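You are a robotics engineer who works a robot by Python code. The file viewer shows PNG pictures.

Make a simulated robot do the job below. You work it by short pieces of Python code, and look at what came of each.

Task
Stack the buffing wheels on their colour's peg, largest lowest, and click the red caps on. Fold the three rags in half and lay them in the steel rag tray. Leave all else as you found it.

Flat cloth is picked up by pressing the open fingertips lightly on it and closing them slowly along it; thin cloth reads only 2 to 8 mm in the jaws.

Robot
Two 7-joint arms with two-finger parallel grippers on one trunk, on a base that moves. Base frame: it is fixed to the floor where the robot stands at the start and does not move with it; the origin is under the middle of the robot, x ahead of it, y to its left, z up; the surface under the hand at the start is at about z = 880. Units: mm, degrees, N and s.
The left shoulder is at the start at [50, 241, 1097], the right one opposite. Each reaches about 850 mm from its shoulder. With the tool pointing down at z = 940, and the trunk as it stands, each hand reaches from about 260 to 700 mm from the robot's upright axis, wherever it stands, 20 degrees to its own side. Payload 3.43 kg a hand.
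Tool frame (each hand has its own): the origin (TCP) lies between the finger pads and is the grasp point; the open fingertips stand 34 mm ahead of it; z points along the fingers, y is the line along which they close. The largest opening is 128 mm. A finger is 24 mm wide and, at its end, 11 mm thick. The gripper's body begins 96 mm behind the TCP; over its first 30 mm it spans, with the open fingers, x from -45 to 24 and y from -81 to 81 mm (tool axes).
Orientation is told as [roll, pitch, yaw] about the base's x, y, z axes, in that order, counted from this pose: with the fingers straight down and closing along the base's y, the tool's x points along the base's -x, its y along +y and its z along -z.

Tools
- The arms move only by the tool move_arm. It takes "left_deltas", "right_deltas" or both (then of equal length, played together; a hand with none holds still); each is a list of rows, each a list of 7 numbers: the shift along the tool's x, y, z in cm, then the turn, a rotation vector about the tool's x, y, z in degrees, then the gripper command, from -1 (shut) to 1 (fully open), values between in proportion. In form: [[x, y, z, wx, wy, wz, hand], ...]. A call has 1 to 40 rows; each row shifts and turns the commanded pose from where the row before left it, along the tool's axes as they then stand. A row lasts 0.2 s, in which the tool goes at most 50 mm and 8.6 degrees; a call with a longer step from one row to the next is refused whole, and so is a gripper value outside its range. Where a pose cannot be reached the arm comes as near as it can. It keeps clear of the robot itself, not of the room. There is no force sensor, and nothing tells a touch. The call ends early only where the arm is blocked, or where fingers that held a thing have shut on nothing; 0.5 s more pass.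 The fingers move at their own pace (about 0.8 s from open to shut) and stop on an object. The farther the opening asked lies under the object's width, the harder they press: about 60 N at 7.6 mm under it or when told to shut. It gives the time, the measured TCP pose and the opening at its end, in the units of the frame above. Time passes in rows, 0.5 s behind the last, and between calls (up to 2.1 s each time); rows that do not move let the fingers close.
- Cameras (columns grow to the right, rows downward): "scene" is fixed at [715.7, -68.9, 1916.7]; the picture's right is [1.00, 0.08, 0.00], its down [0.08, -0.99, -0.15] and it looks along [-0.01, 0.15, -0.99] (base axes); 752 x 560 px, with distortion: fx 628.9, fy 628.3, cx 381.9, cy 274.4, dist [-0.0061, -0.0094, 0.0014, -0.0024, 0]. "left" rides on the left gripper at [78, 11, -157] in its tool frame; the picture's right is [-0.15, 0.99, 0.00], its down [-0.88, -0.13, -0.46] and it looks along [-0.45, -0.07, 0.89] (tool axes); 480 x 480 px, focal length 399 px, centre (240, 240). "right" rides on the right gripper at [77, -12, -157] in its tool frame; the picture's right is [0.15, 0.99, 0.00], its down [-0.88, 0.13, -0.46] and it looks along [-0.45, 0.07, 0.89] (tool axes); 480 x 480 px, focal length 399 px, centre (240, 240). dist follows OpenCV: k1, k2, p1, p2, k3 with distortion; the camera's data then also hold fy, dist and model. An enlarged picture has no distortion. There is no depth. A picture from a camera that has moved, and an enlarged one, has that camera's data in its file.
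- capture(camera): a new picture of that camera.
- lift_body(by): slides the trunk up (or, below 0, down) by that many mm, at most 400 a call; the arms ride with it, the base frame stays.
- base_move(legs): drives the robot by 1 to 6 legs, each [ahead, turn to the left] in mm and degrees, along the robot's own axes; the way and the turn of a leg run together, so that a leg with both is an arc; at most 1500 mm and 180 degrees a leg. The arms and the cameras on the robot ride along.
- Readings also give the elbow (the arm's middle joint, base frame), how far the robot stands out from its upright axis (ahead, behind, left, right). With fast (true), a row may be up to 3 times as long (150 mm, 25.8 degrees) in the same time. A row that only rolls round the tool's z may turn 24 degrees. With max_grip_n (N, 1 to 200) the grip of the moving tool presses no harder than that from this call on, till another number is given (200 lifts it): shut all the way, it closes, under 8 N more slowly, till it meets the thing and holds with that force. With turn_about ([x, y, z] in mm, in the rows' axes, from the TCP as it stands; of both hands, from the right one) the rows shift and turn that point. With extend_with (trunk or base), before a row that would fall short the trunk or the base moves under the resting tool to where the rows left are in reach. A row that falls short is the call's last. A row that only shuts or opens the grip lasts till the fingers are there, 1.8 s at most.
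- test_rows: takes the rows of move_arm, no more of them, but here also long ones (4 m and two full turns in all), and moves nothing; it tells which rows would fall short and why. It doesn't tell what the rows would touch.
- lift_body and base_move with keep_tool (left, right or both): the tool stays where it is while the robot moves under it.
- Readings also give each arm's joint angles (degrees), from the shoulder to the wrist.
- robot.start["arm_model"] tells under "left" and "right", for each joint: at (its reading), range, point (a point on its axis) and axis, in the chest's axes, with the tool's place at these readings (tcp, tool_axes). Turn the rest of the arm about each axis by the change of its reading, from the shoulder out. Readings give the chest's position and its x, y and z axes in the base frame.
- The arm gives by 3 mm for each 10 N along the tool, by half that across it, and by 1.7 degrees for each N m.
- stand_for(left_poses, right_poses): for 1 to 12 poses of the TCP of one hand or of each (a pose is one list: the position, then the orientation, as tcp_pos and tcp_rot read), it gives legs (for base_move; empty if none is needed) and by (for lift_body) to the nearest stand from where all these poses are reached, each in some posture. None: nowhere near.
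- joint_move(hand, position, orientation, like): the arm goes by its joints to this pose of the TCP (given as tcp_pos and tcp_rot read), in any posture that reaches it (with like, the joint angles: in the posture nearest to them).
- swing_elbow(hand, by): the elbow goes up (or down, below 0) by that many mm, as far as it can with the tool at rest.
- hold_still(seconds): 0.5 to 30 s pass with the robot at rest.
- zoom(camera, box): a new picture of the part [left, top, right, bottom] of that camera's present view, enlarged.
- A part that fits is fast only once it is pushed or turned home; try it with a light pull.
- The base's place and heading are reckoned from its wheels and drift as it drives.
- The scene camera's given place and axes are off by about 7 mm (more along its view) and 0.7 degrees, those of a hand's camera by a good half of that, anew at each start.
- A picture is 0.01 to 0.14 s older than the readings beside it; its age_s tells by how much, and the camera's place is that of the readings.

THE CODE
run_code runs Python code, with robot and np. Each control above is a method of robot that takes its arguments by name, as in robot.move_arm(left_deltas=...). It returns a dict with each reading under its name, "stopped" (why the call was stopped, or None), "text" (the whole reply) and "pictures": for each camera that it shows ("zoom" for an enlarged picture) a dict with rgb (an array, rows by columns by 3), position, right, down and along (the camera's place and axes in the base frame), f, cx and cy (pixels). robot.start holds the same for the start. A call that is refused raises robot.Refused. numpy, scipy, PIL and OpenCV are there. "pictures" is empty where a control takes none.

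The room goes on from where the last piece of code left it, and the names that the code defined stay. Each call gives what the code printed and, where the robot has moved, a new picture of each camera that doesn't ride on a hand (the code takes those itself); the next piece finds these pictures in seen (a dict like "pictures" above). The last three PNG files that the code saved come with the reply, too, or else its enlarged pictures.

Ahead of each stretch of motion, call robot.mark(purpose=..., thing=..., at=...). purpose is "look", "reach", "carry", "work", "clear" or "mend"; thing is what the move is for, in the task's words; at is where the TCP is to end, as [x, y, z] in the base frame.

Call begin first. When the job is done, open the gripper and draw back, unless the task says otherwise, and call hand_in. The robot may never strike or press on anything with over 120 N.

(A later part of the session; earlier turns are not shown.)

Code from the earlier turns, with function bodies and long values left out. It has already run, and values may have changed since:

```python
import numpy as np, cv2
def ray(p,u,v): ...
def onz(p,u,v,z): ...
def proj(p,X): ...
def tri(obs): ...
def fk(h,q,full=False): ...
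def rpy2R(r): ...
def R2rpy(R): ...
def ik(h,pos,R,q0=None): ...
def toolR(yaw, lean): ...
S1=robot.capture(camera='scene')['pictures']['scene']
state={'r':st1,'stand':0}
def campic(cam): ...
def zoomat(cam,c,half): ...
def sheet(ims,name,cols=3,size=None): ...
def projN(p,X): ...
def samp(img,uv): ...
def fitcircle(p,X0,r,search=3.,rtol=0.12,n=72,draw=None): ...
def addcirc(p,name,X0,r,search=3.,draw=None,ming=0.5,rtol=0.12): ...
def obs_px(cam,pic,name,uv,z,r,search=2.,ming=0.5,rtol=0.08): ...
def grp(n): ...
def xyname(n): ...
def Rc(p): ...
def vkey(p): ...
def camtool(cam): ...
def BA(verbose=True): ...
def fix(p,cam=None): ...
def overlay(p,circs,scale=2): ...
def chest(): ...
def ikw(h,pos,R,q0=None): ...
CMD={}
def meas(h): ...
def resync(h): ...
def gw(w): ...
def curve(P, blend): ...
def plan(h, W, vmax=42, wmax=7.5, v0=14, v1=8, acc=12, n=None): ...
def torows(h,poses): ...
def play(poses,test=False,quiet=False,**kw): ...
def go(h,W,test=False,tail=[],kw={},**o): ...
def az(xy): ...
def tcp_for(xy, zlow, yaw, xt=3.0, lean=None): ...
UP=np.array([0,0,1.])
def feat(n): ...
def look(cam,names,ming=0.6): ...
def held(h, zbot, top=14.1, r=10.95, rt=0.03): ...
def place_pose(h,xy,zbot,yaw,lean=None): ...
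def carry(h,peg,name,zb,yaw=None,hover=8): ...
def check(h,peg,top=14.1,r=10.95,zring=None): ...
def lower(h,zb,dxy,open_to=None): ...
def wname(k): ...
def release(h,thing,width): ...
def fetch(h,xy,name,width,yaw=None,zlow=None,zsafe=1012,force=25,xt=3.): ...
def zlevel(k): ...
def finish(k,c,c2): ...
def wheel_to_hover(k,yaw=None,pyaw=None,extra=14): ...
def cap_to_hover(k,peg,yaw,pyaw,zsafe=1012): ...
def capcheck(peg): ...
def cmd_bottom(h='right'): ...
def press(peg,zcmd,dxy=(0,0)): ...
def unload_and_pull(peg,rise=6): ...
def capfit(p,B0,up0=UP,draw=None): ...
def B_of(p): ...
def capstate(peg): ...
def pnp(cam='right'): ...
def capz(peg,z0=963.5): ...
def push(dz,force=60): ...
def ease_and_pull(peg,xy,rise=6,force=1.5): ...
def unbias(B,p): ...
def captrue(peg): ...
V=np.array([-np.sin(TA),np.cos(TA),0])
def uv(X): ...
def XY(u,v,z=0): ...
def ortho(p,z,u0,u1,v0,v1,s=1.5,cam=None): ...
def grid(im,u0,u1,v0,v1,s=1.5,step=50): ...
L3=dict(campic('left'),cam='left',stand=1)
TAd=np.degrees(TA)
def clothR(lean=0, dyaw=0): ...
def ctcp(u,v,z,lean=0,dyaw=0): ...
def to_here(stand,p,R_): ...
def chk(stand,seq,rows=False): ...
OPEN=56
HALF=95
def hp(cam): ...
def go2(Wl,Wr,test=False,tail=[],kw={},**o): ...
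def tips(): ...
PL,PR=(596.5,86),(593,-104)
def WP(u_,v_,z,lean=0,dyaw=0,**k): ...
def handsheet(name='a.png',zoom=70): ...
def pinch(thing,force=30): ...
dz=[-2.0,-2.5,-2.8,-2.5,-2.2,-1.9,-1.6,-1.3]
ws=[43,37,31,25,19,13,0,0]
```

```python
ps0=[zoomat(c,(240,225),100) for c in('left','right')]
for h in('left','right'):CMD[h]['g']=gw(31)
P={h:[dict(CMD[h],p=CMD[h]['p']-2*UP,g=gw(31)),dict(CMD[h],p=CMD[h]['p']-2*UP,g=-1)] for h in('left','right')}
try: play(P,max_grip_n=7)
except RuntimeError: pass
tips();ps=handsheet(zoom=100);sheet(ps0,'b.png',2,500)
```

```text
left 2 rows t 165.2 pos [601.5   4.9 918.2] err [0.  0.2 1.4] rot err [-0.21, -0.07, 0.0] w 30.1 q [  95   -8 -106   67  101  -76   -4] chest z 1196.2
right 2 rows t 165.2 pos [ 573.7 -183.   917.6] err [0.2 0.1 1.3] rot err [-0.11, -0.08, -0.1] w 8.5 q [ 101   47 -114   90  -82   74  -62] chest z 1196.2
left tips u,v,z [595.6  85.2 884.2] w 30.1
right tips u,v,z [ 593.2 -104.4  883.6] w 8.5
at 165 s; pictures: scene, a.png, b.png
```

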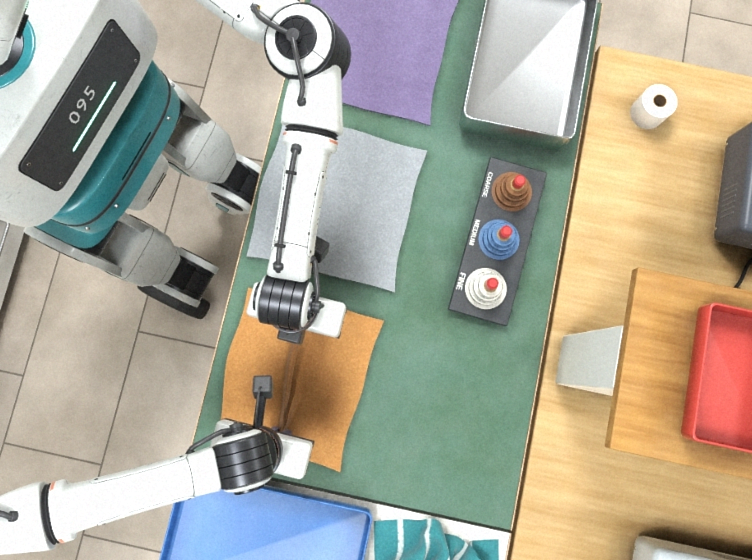

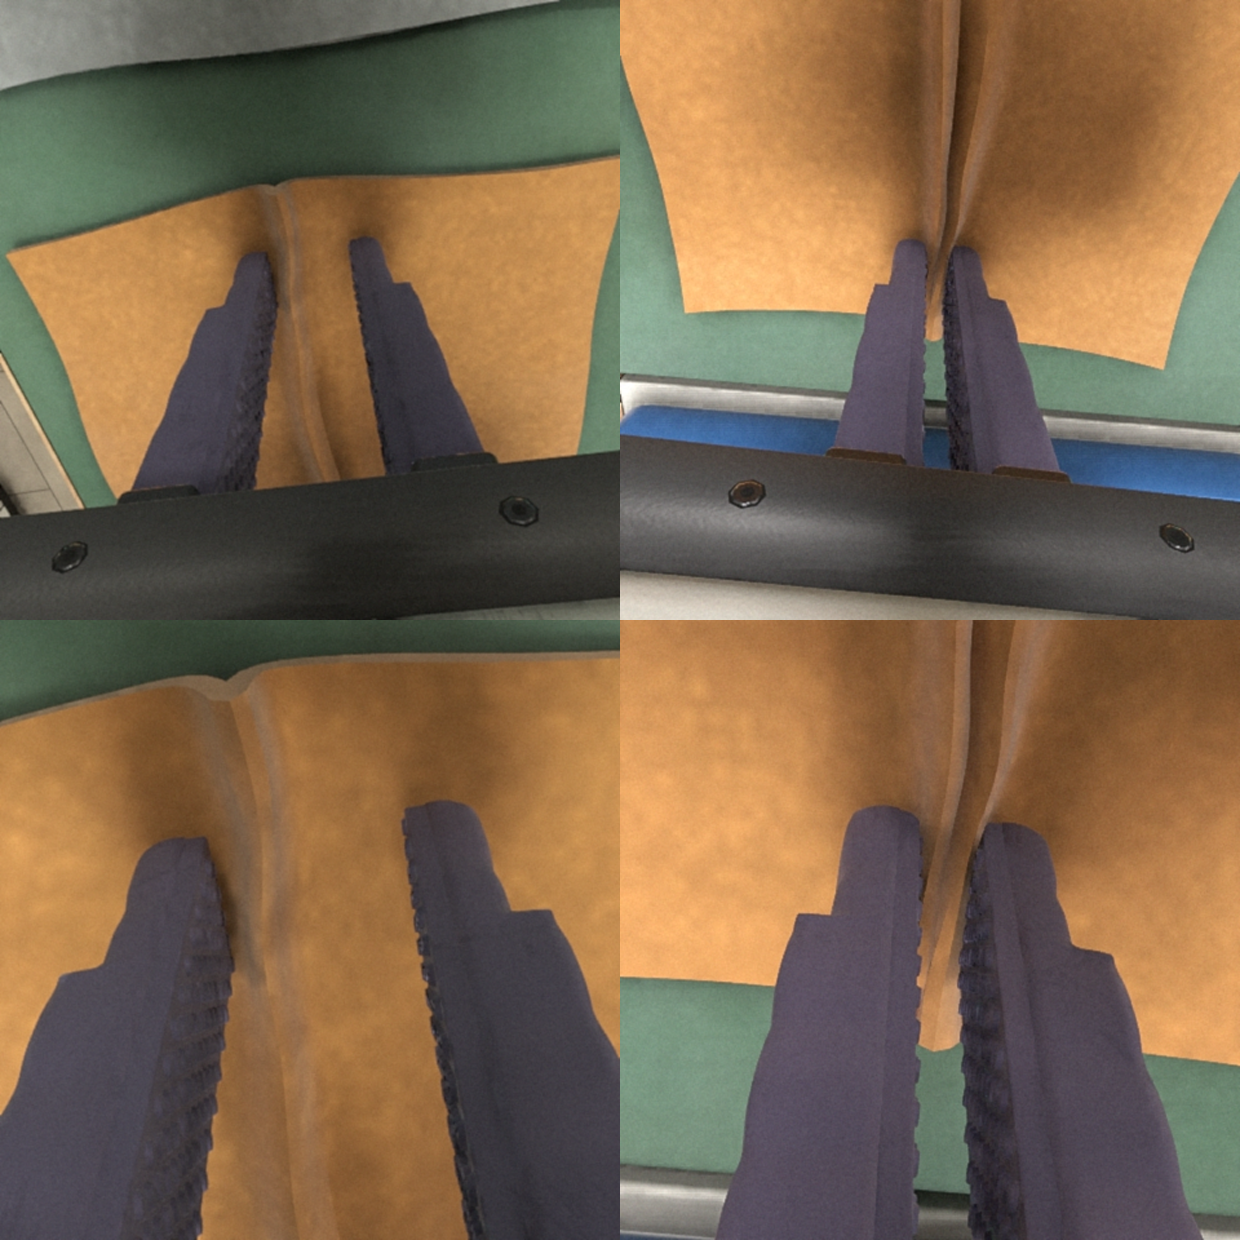

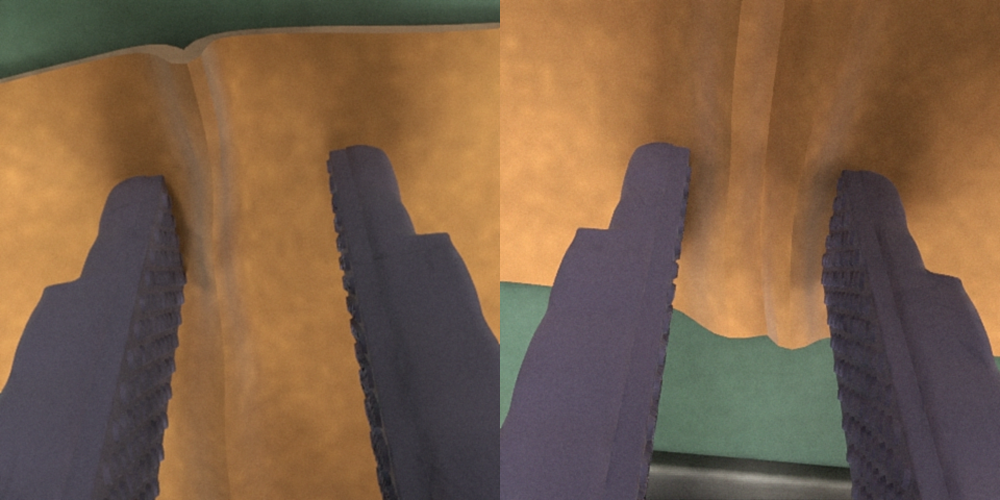

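```python
try: play({h:[dict(CMD[h],g=-1)] for h in('left','right')},max_grip_n=30)
except RuntimeError: pass
tips();ps=handsheet(zoom=100)
```

```text
left 1 rows t 166.3 pos [601.8   4.5 918.6] err [ 0.3 -0.2  1.8] rot err [-0.26, -0.36, 0.0] w 12.2 q [  95   -8 -106   67  101  -77   -4] chest z 1196.2
right 1 rows t 166.3 pos [ 573.6 -183.2  917.6] err [ 0.1 -0.1  1.3] rot err [0.17, -0.23, -0.2] w 7.0 q [ 101   47 -114   90  -82   74  -62] chest z 1196.2
left tips u,v,z [596.1  84.8 884.6] w 12.2
right tips u,v,z [ 593.2 -104.5  883.6] w 7.0
at 167 s; pictures: scene, a.png
```

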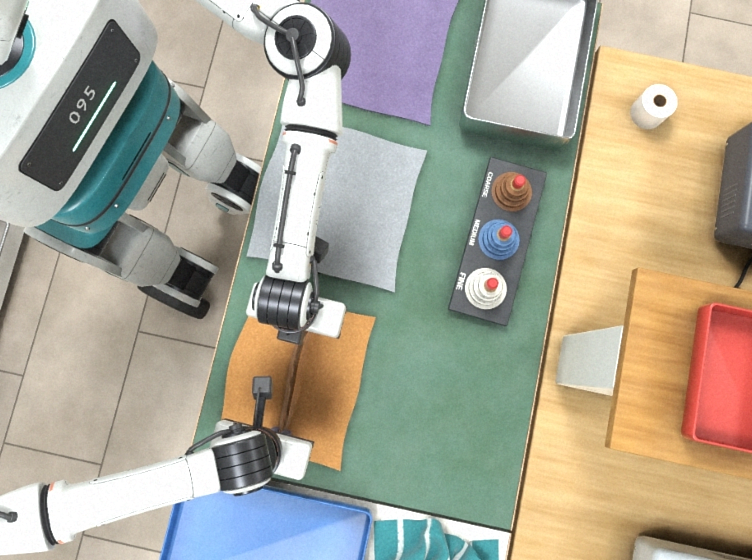

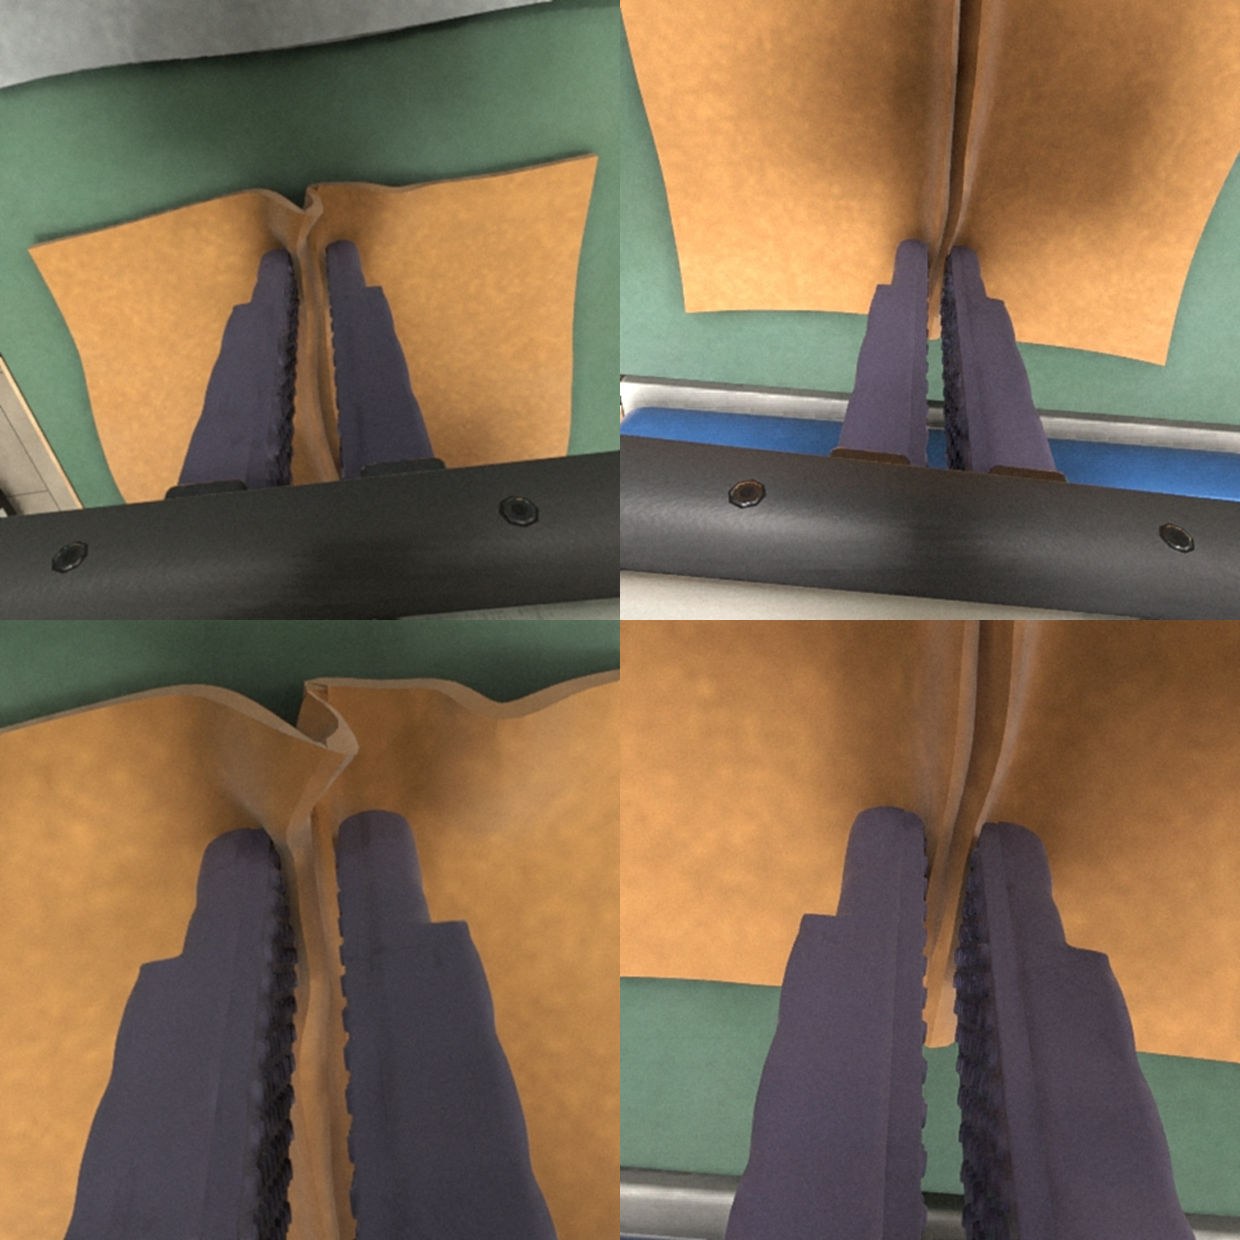

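```python
box=(430,780,-200,200);o0=[grid(ortho(x,884,*box,s=1.5),*box,s=1.5) for x in ps]
robot.mark(purpose='work',thing='orange rag',at=ctcp(*PR,1040)[0].tolist())
go2([WP(*PL,1040,0,-1,v=24)],[WP(*PR,1040,0,-1,v=24)],v0=4,v1=5,acc=5);tips()
ps=handsheet(zoom=110);sheet(o0,'b.png',2)
```

```text
left 10 rows t 169.1 pos [ 603.3    4.8 1073.1] err [ 0.7 -0.5 -0.9] rot err [0.11, 0.08, 0.0] w 6.7 q [109  -8 -96  62 110 -92  -7] chest z 1196.2
right 10 rows t 169.1 pos [ 574.1 -182.7 1072.9] err [ 0.4 -0.2 -1.1] rot err [0.0, 0.0, -0.1] w 6.8 q [ 116   46 -107   87  -73   92  -64] chest z 1196.2
left tips u,v,z [ 597.2   85.7 1039.1] w 6.7
right tips u,v,z [ 593.4 -104.1 1038.9] w 6.8
at 170 s; pictures: scene, a.png, b.png
```

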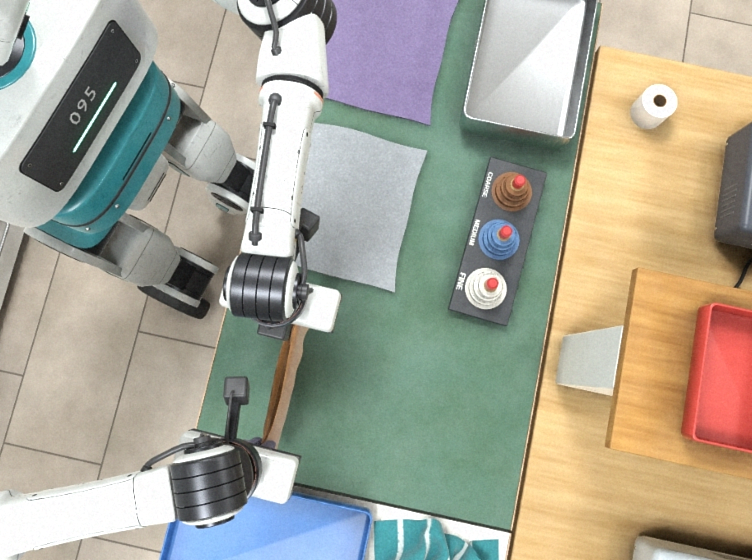

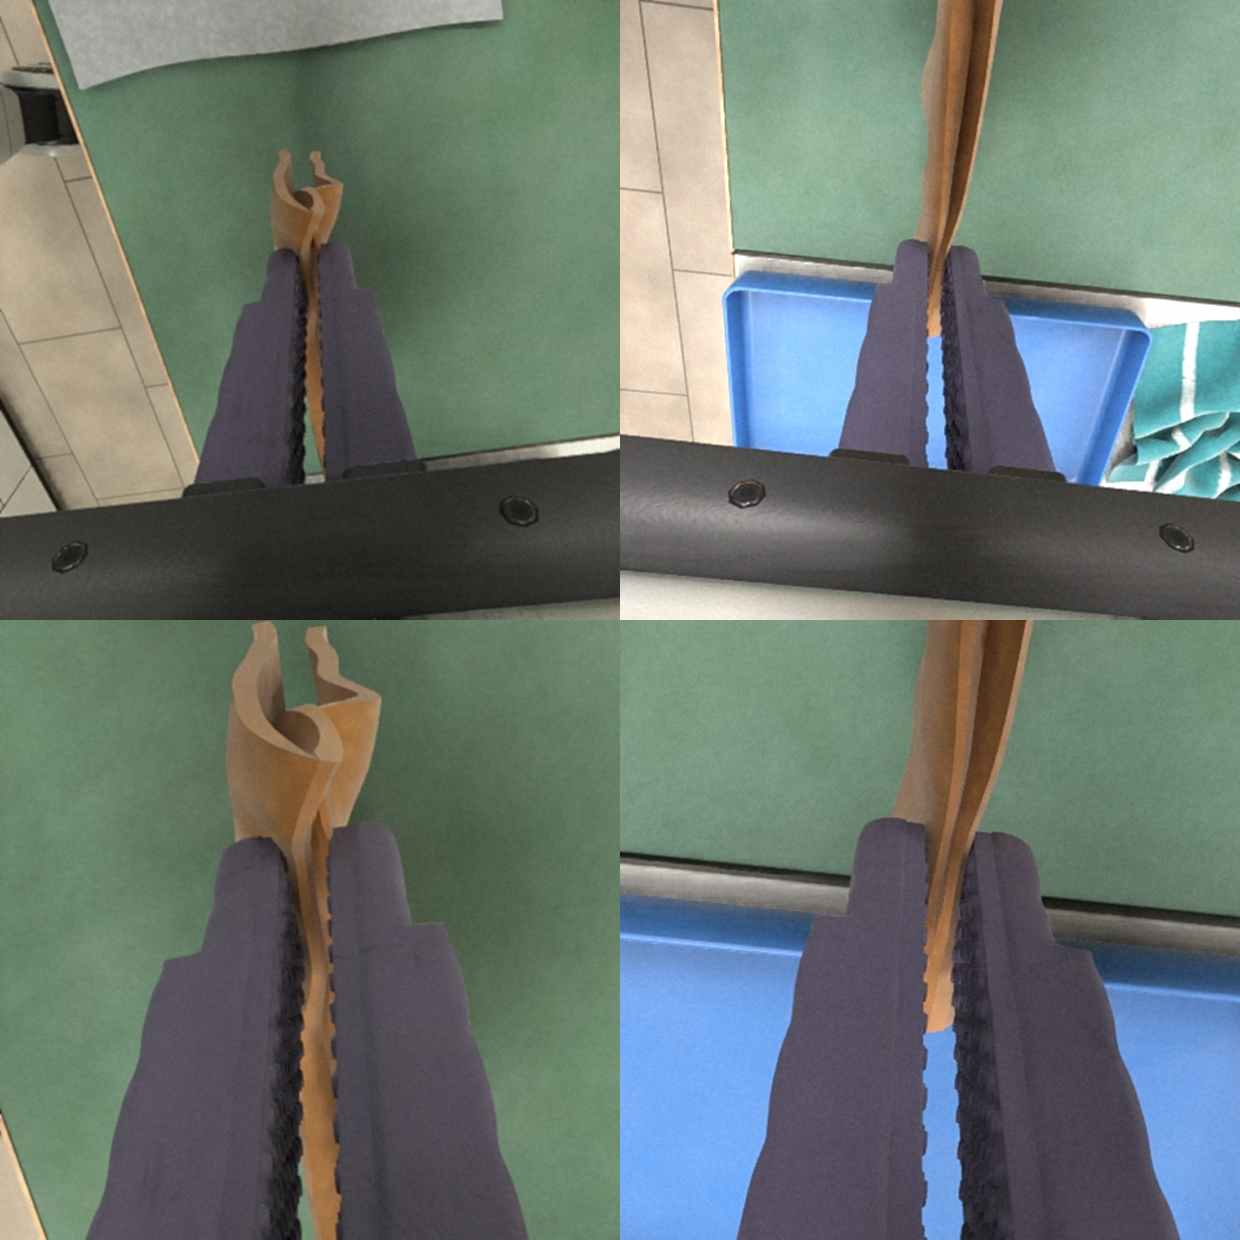

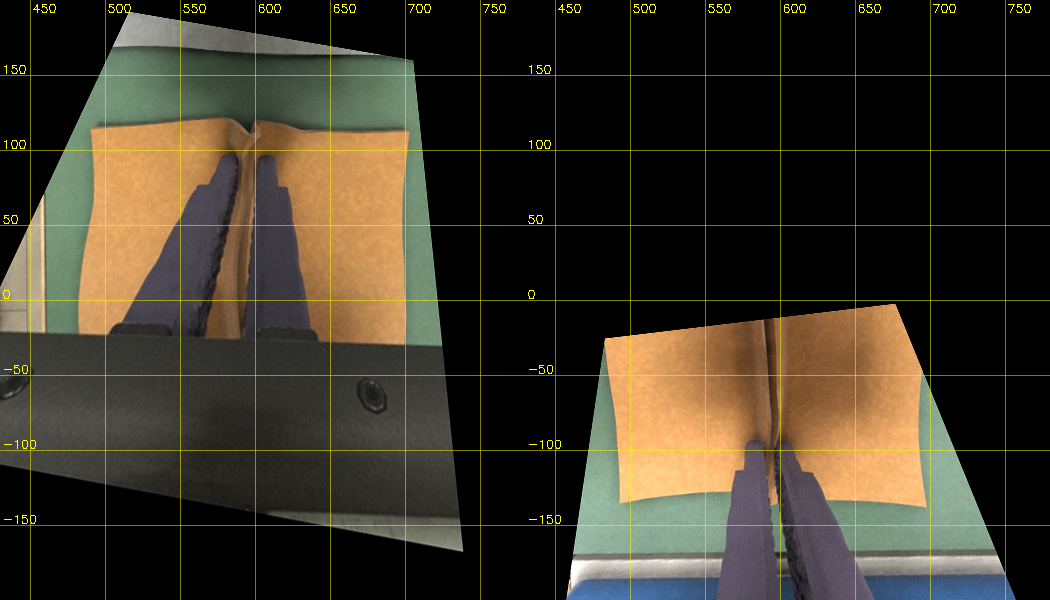

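```python
SB=(173,500,5)
Wl,Wr=[[dict(zip(('p','R'),to_here(SB,*ctcp(630,599+s*HALF,1078))))] for s in(1,-1)]
t=go2(Wl,Wr,test=True,vmax=36,acc=7);assert 'every row' in t['text']
robot.mark(purpose='carry',thing='orange rag',at=ctcp(835,599-HALF,890,20)[0].tolist())
go2(Wl,Wr,vmax=36,acc=7,v0=6,v1=6)
r=robot.base_move(legs=[[-70,104.3],[195,0],[77,-85]]);print(r['text']);state['r']=r
for h in('left','right'):resync(h)
tips();c_,A_=chest();print('now',uv(c_),np.degrees(np.arctan2(A_[1,0],A_[0,0]))-TAd)
ps=[hp('left'),hp('right')];sheet(ps,'a.png',2,720)
```

```text
every row is in reach
left 11 rows t 172.4 pos [ 707.2  230.1 1111. ] err [ 1.2  0.  -0.9] rot err [-0.01, 0.21, 0.11] w 6.5 q [112  33 -94  90 109 -98 -37] chest z 1196.8
right 11 rows t 172.4 pos [ 620.    60.6 1111. ] err [ 0.3 -0.2 -0.9] rot err [0.08, 0.17, 0.31] w 6.7 q [ 119   15 -102   84  -62   90  -19] chest z 1196.8
clock: 182.2
left_tcp_pos: [712.2, 614.3, 1110.9]
left_tcp_rot: [0.0, 0.0, -96.7]
left_grip_width: 5.9
left_joint angles: [112.0, 33.3, -93.4, 90.8, 108.5, -98.4, -36.7]
left_elbow: [548.0, 861.0, 1297.0]
right_tcp_pos: [689.4, 425.8, 1110.8]
right_tcp_rot: [0.0, 0.1, -96.9]
right_grip_width: 6.1
right_joint angles: [118.8, 15.2, -101.7, 84.5, -62.0, 89.4, -18.7]
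right_elbow: [545.0, 162.0, 1340.0]
trunk travel left (down, up): [-368.0, 33.0]
robot x, y, heading: [237.0, 474.2, -1.6]
stands out: [540.0, 280.0, 460.0, 370.0]
chest position: [235.1, 475.4, 1196.9]
chest axes: [[0.9996, -0.0299, 0.0004], [0.0299, 0.9996, -0.0002], [-0.0004, 0.0002, 1.0]]
left tips u,v,z [ 623.5  704.2 1076.9] w 5.9
right tips u,v,z [ 626.1  514.4 1076.8] w 6.1
now [169.3 502.6] 5.986681522285292
at 182 s; pictures: scene, a.png
```

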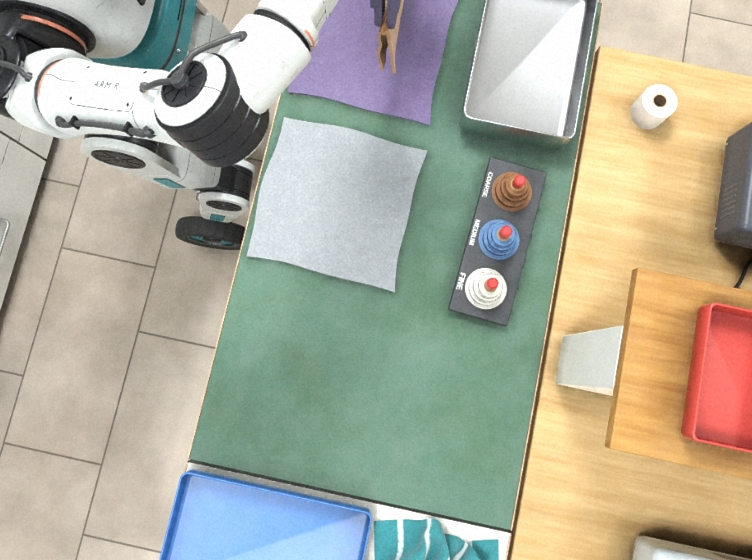

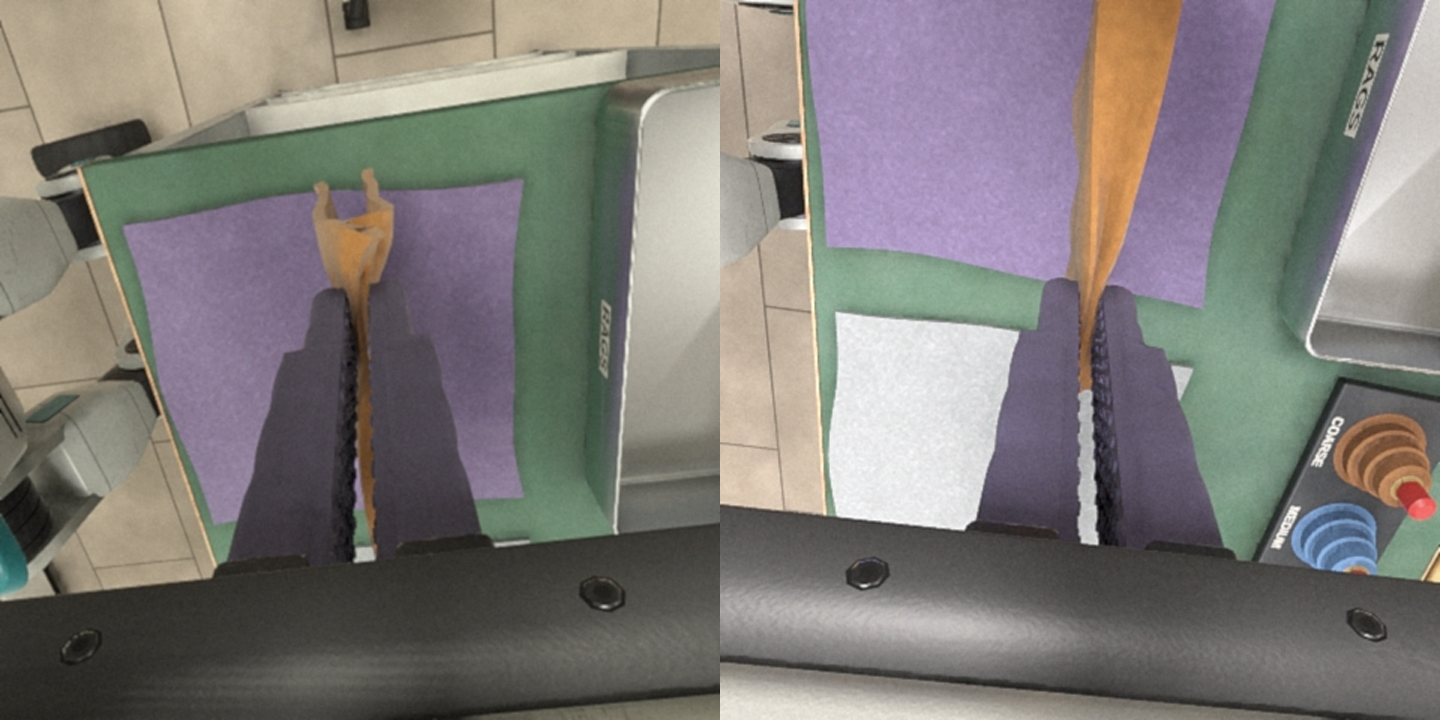

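```python
box=(430,1000,330,800)
sheet([grid(ortho(x,884,*box),*box) for x in ps]+[grid(ortho(x,945,*box),*box) for x in ps],'a.png',2)
for p,pxs in((ps[0],[(124,226),(523,180),(523,497),(214,523)]),(ps[1],[(826-720,247),(1203-720,307),(835-720,312),(1192-720,367)])):
    print([uv(onz(fix(p),a/1.5,b/1.5,884)) for a,b in pxs])
print('before',[uv(onz(fix(L3),a*.6,b*.6,884)) for a,b in((601,113),(499,466),(177,32))],[uv(onz(fix(dict(S1,cam='scene')),a,b,884)) for a,b in((430.5,124.3),(284,117),(427.5,150))])
zs=[zoomat('left',(240,170),80),zoomat('scene',(388,40),47)];sheet(zs,'b.png',2,720)
```

```text
[array([470.1, 706.6]), array([722.7, 701.9]), array([720.4, 451.9]), array([467.4, 457.8])]
[array([465.1, 453.8]), array([718.8, 451.7]), array([469.7, 408.1]), array([722.6, 405.3])]
before [array([468.5, 707.2]), array([721.5, 702.1]), array([464.9, 456.5])] [array([718., 453.]), array([469.4, 411.8]), array([722.2, 406.7])]
at 184 s; pictures: a.png, b.png
```

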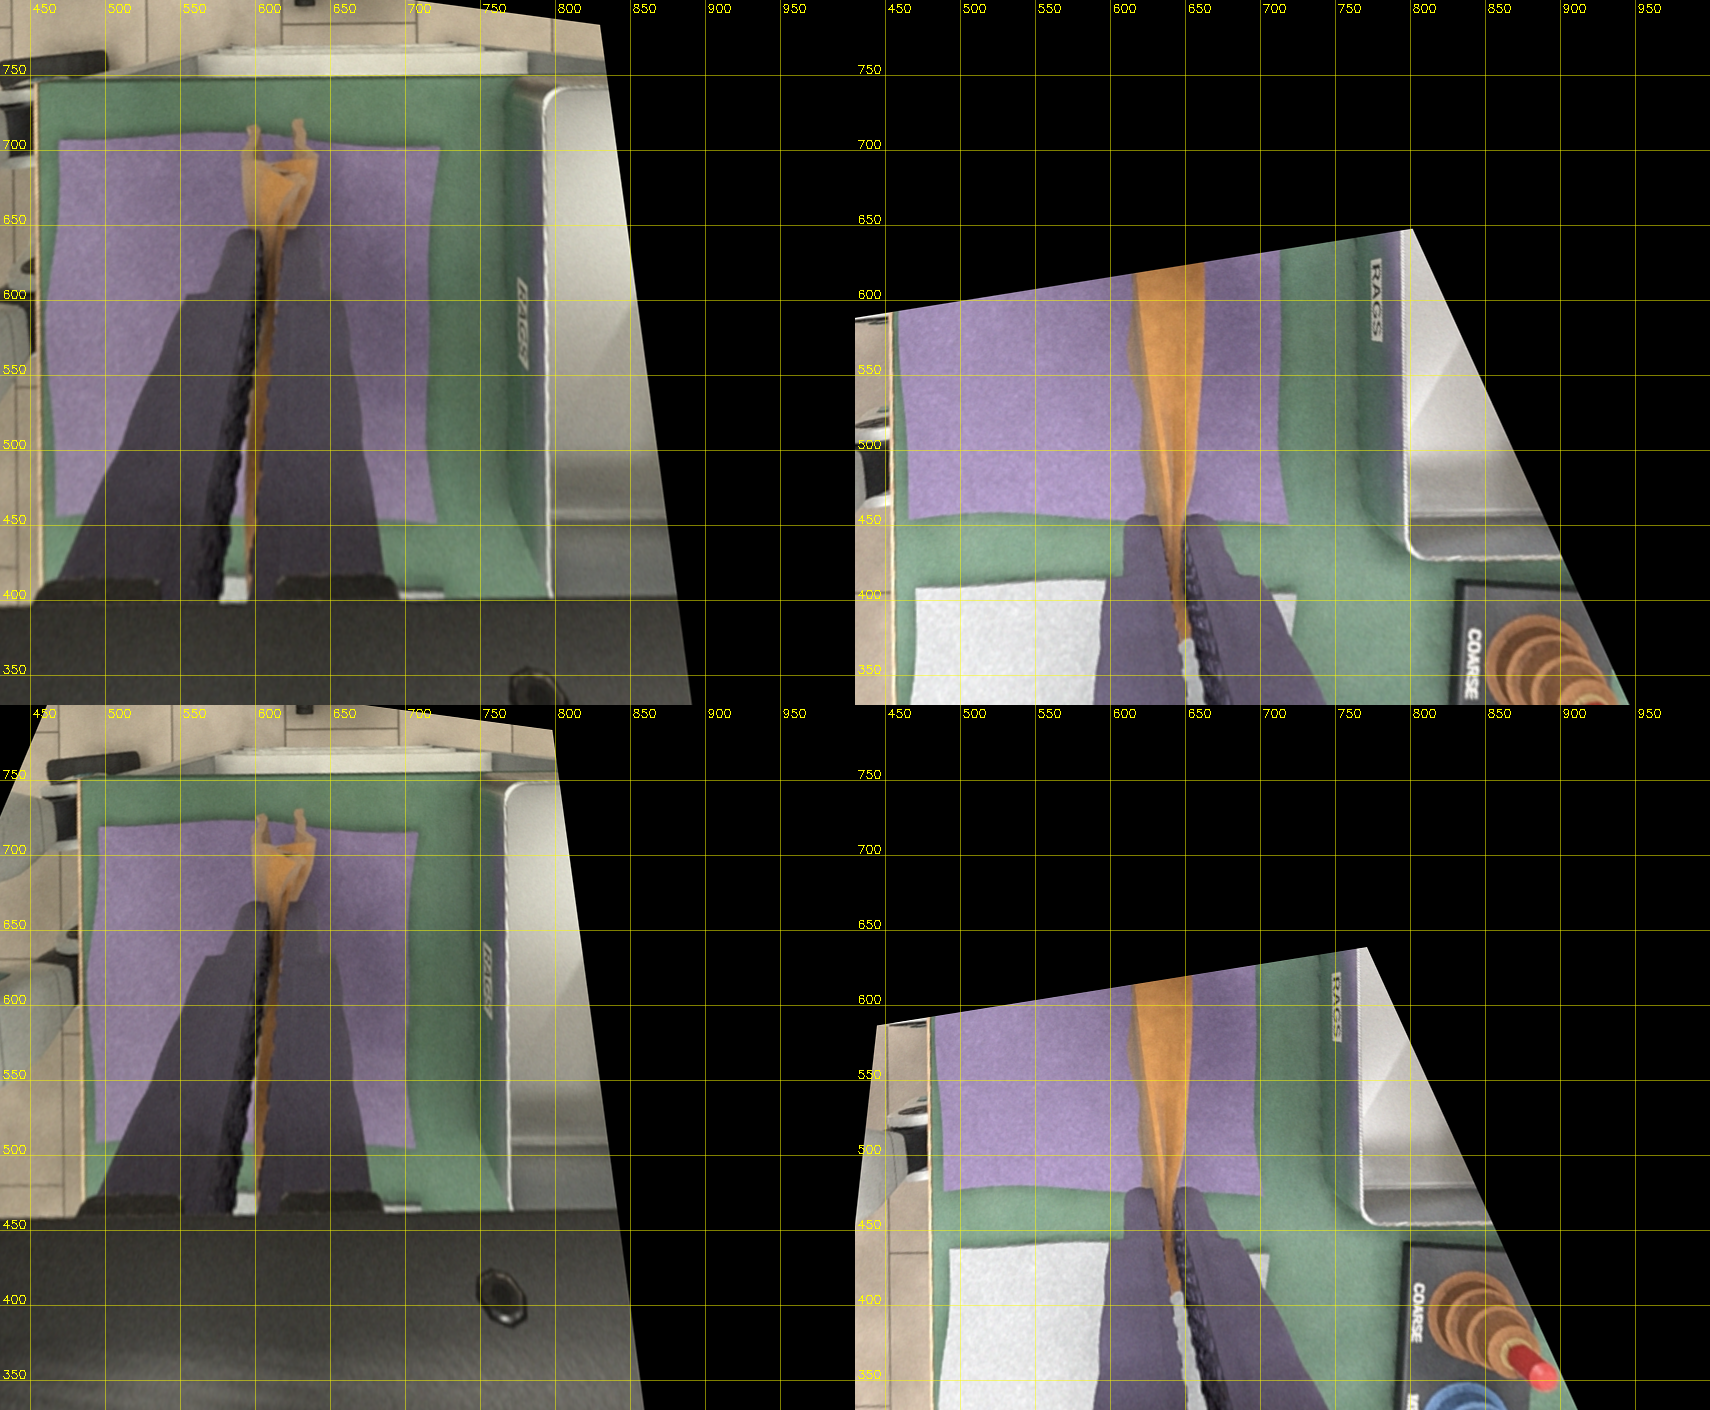

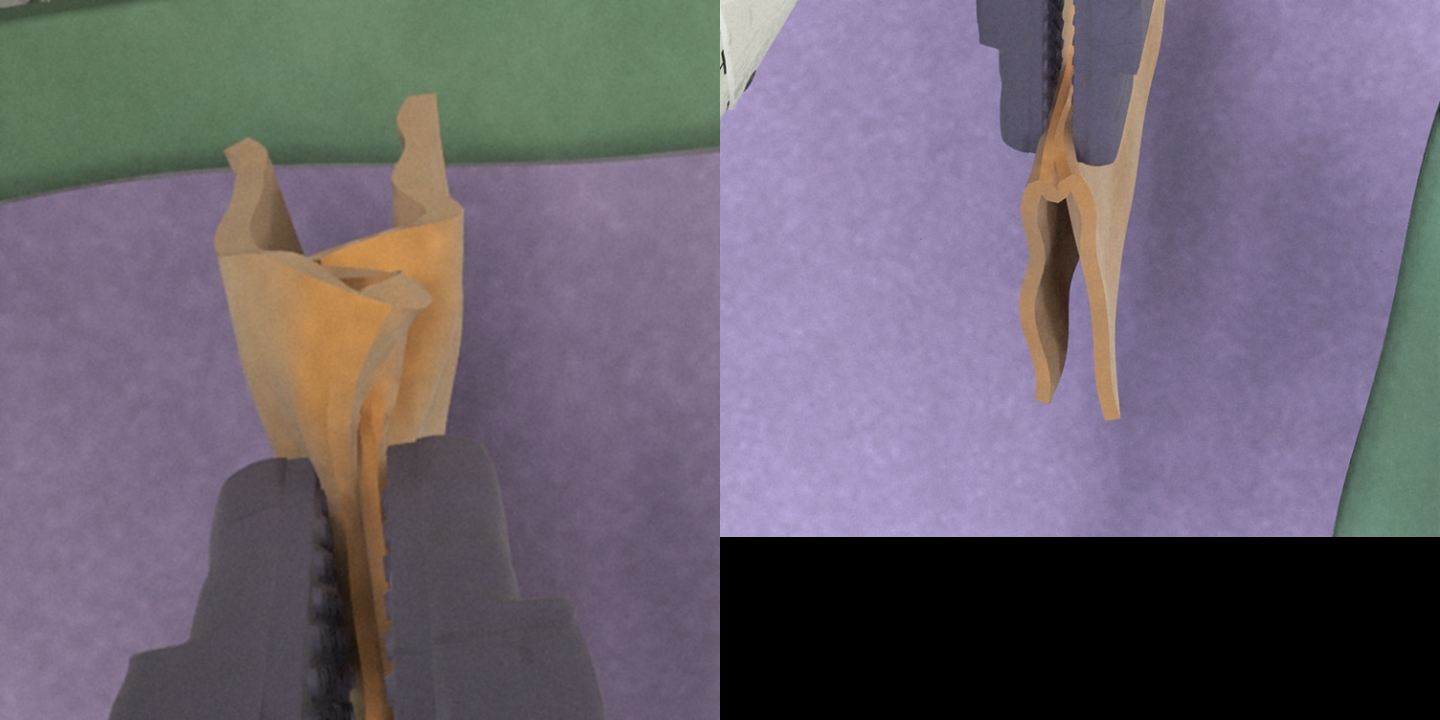

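```python
VC=601
def both(seq,vc=None,half=None):
    vc=VC if vc is None else vc;half=HALF if half is None else half
    return [[WP(u_,vc+s*half,z,lean,**k) for (u_,z,lean,k) in seq] for s in(1,-1)]
Wl,Wr=both([(905,1078,28,dict(b=(110,55))),(910,1002,30,{})])
t=go2(Wl,Wr,test=True,vmax=32,acc=5);assert 'every row' in t['text']
robot.mark(purpose='carry',thing='orange rag',at=ctcp(822,VC-HALF,894,15)[0].tolist())
go2(Wl,Wr,vmax=32,acc=5,v0=5,v1=3);tips()
ps=[hp('left'),hp('right')];zs=[zoomat('left',(240,170),110),zoomat('scene',(520,75),75)];sheet(ps+zs,'a.png',2,720)
```

```text
every row is in reach
left 15 rows t 187.1 pos [ 978.2  570.1 1030.7] err [-0.   0.  -0.7] rot err [0.01, 0.1, -0.2] w 5.9 q [ 96   9 -98  42  85 -64 -61] chest z 1196.9
right 15 rows t 187.1 pos [ 953.1  382.  1031.2] err [ 0.4  0.2 -0.2] rot err [0.1, -0.01, -0.1] w 6.1 q [ 102    1 -112   42  -89   64  -40] chest z 1196.9
left tips u,v,z [ 909.9  696.  1001.2] w 5.9
right tips u,v,z [ 910.3  506.3 1001.8] w 6.1
at 188 s; pictures: scene, a.png
```

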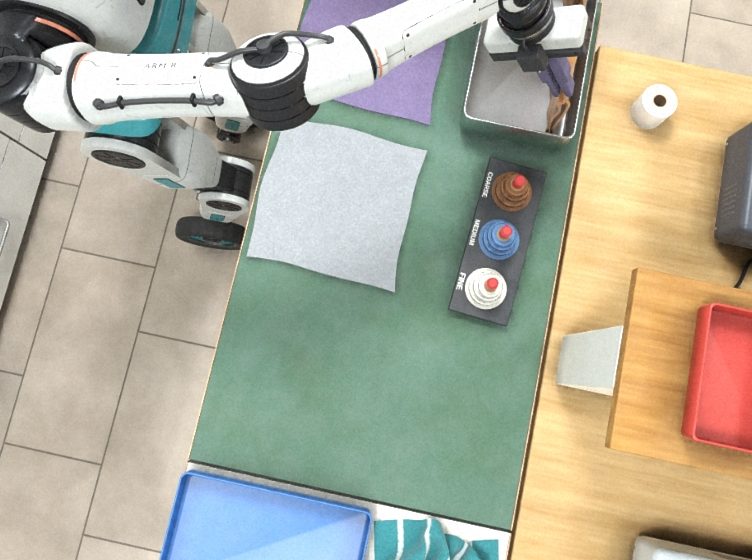

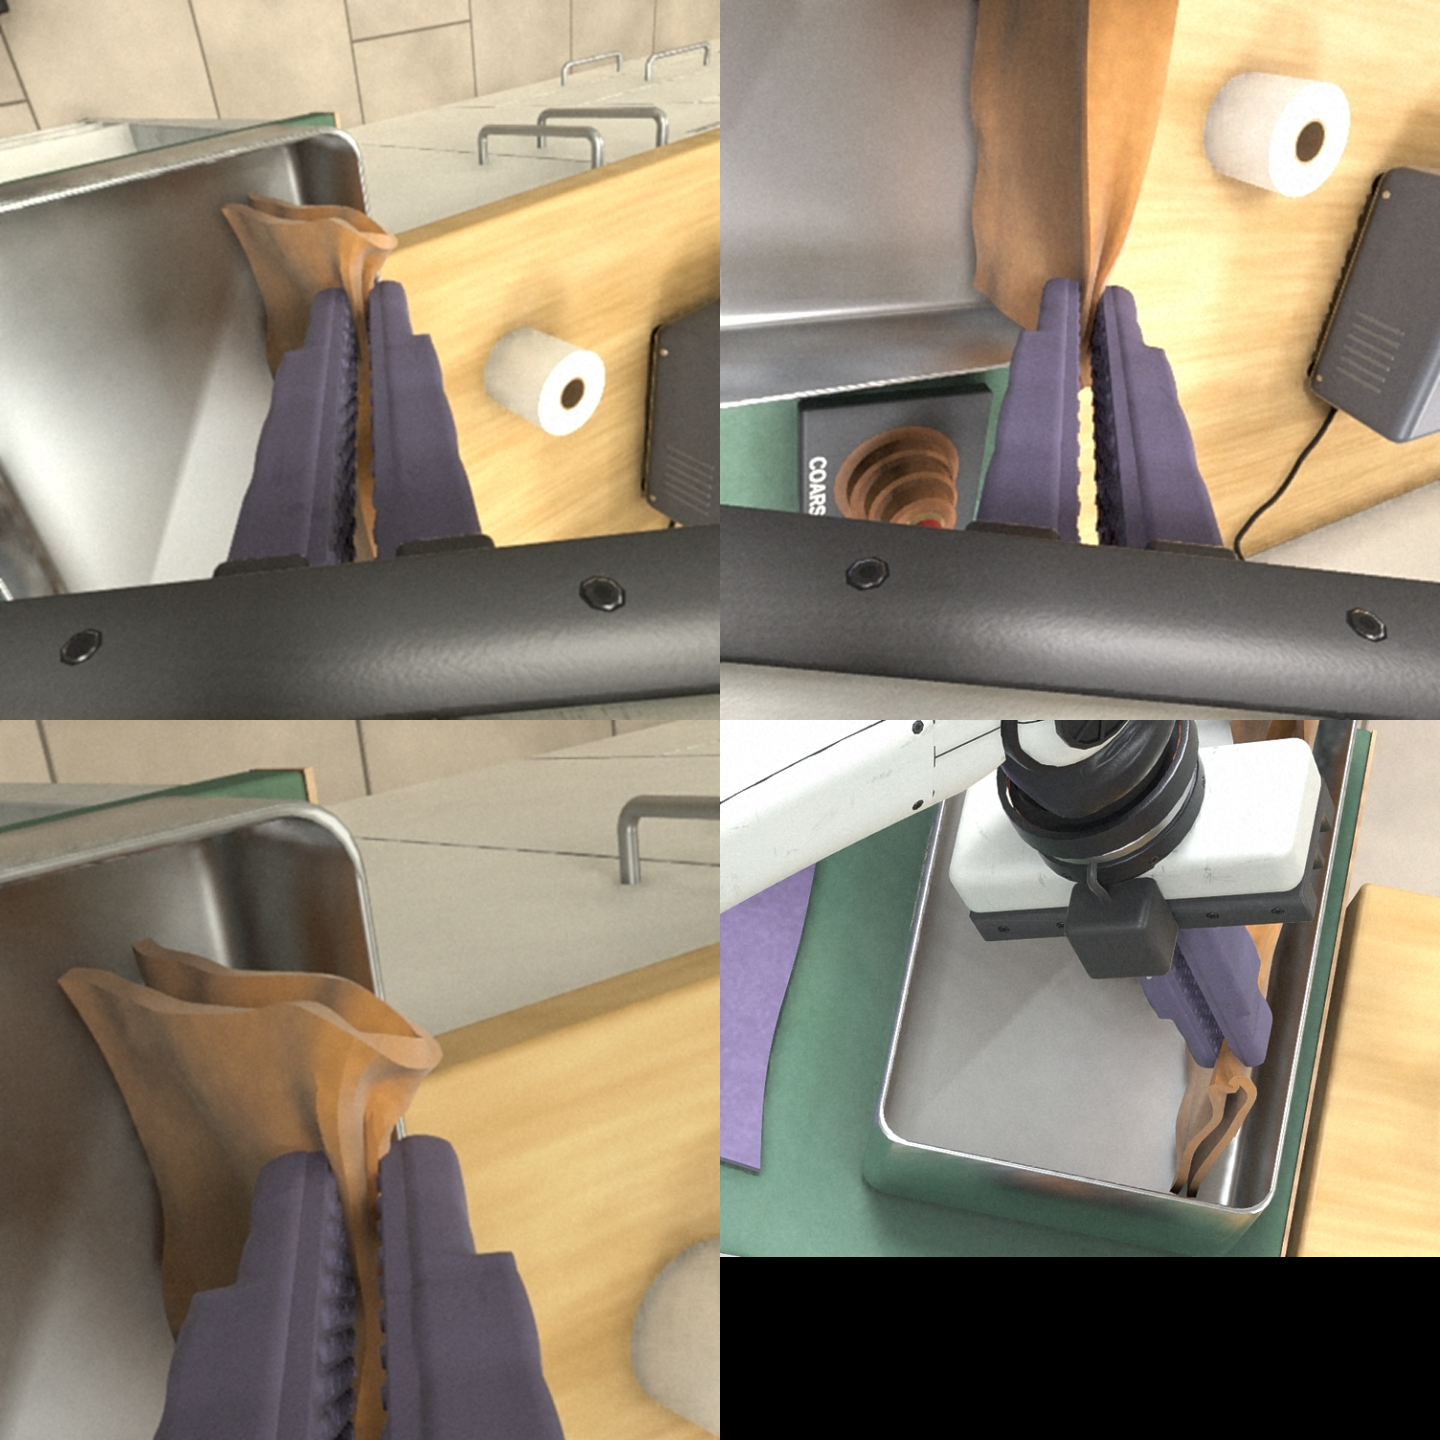

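```python
def onv(p,a,b,v):
    o,d=ray(fix(p),a,b);X=o+d*(v-o@V)/(d@V);return np.r_[uv(X),X[2]]
X,e=tri([(fix(ps[1]),255/1.5,288/1.5),(fix(zs[1]),(1178-720)*752/720,(1194-720)*752/720)]);print(uv(X),X[2],e)
for z in(885,895,905):
    print(z,'left cam corners',uv(onz(fix(ps[0]),221/1.5,210/1.5,z)),uv(onz(fix(ps[0]),248/1.5,198/1.5,z)),'right cam corner',uv(onz(fix(ps[1]),255/1.5,288/1.5,z)),'hem mid',uv(onz(fix(ps[1]),252/1.5,100/1.5,z)),uv(onz(fix(ps[0]),266/1.5,330/1.5,z)))
```

```text
[913.7 474.7] 899.3122859463854 [np.float64(2.1639800642511173), np.float64(2.1639800642515694)]
885 left cam corners [902.8 720.3] [917.1 722.5] right cam corner [917.4 468.4] hem mid [910.2 558.5] [910.1 655.1]
895 left cam corners [900.1 722.3] [913.9 724.4] right cam corner [913.2 472.7] hem mid [906.3 559.4] [907.2 659.3]
905 left cam corners [897.4 724.2] [910.7 726.3] right cam corner [909.1 476.9] hem mid [902.4 560.4] [904.2 663.6]
at 188 s; pictures: none, as the robot has not moved
```

```python
def laypath(dz=0,du=0):
    return [(921,991+dz,32,dict(b=5,v=8)),(896,982+dz,29,dict(b=10,v=14)),(868+du/2,965+dz,24,dict(b=15,v=16)),(840+du,930+dz,19,dict(b=20,v=16)),(821+du,894+dz,15,dict(v=14))]
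Wl,Wr=both(laypath())
t=go2(Wl,Wr,test=True,vmax=20,acc=5);assert 'every row' in t['text']
go2(Wl,Wr,vmax=20,acc=5,v0=4,v1=3);tips()
ps=[hp('left'),hp('right')];zs=[zoomat('left',(280,190),130),zoomat('scene',(520,75),75)];sheet(ps+zs,'a.png',2,720)
```

```text
every row is in reach
left 13 rows t 191.1 pos [898.6 580.5 928. ] err [ 0.5 -0.4  1.2] rot err [-0.13, -0.18, -0.1] w 5.9 q [  90   15 -100   54   88  -69  -55] chest z 1197.4
right 13 rows t 191.1 pos [873.2 392.9 927.3] err [0.5 0.3 0.5] rot err [-0.19, 0.13, 0.2] w 6.1 q [  96    5 -114   54  -83   67  -35] chest z 1197.4
left tips u,v,z [821.6 695.6 895.2] w 5.9
right tips u,v,z [821.4 506.3 894.4] w 6.1
at 191 s; pictures: scene, a.png
```

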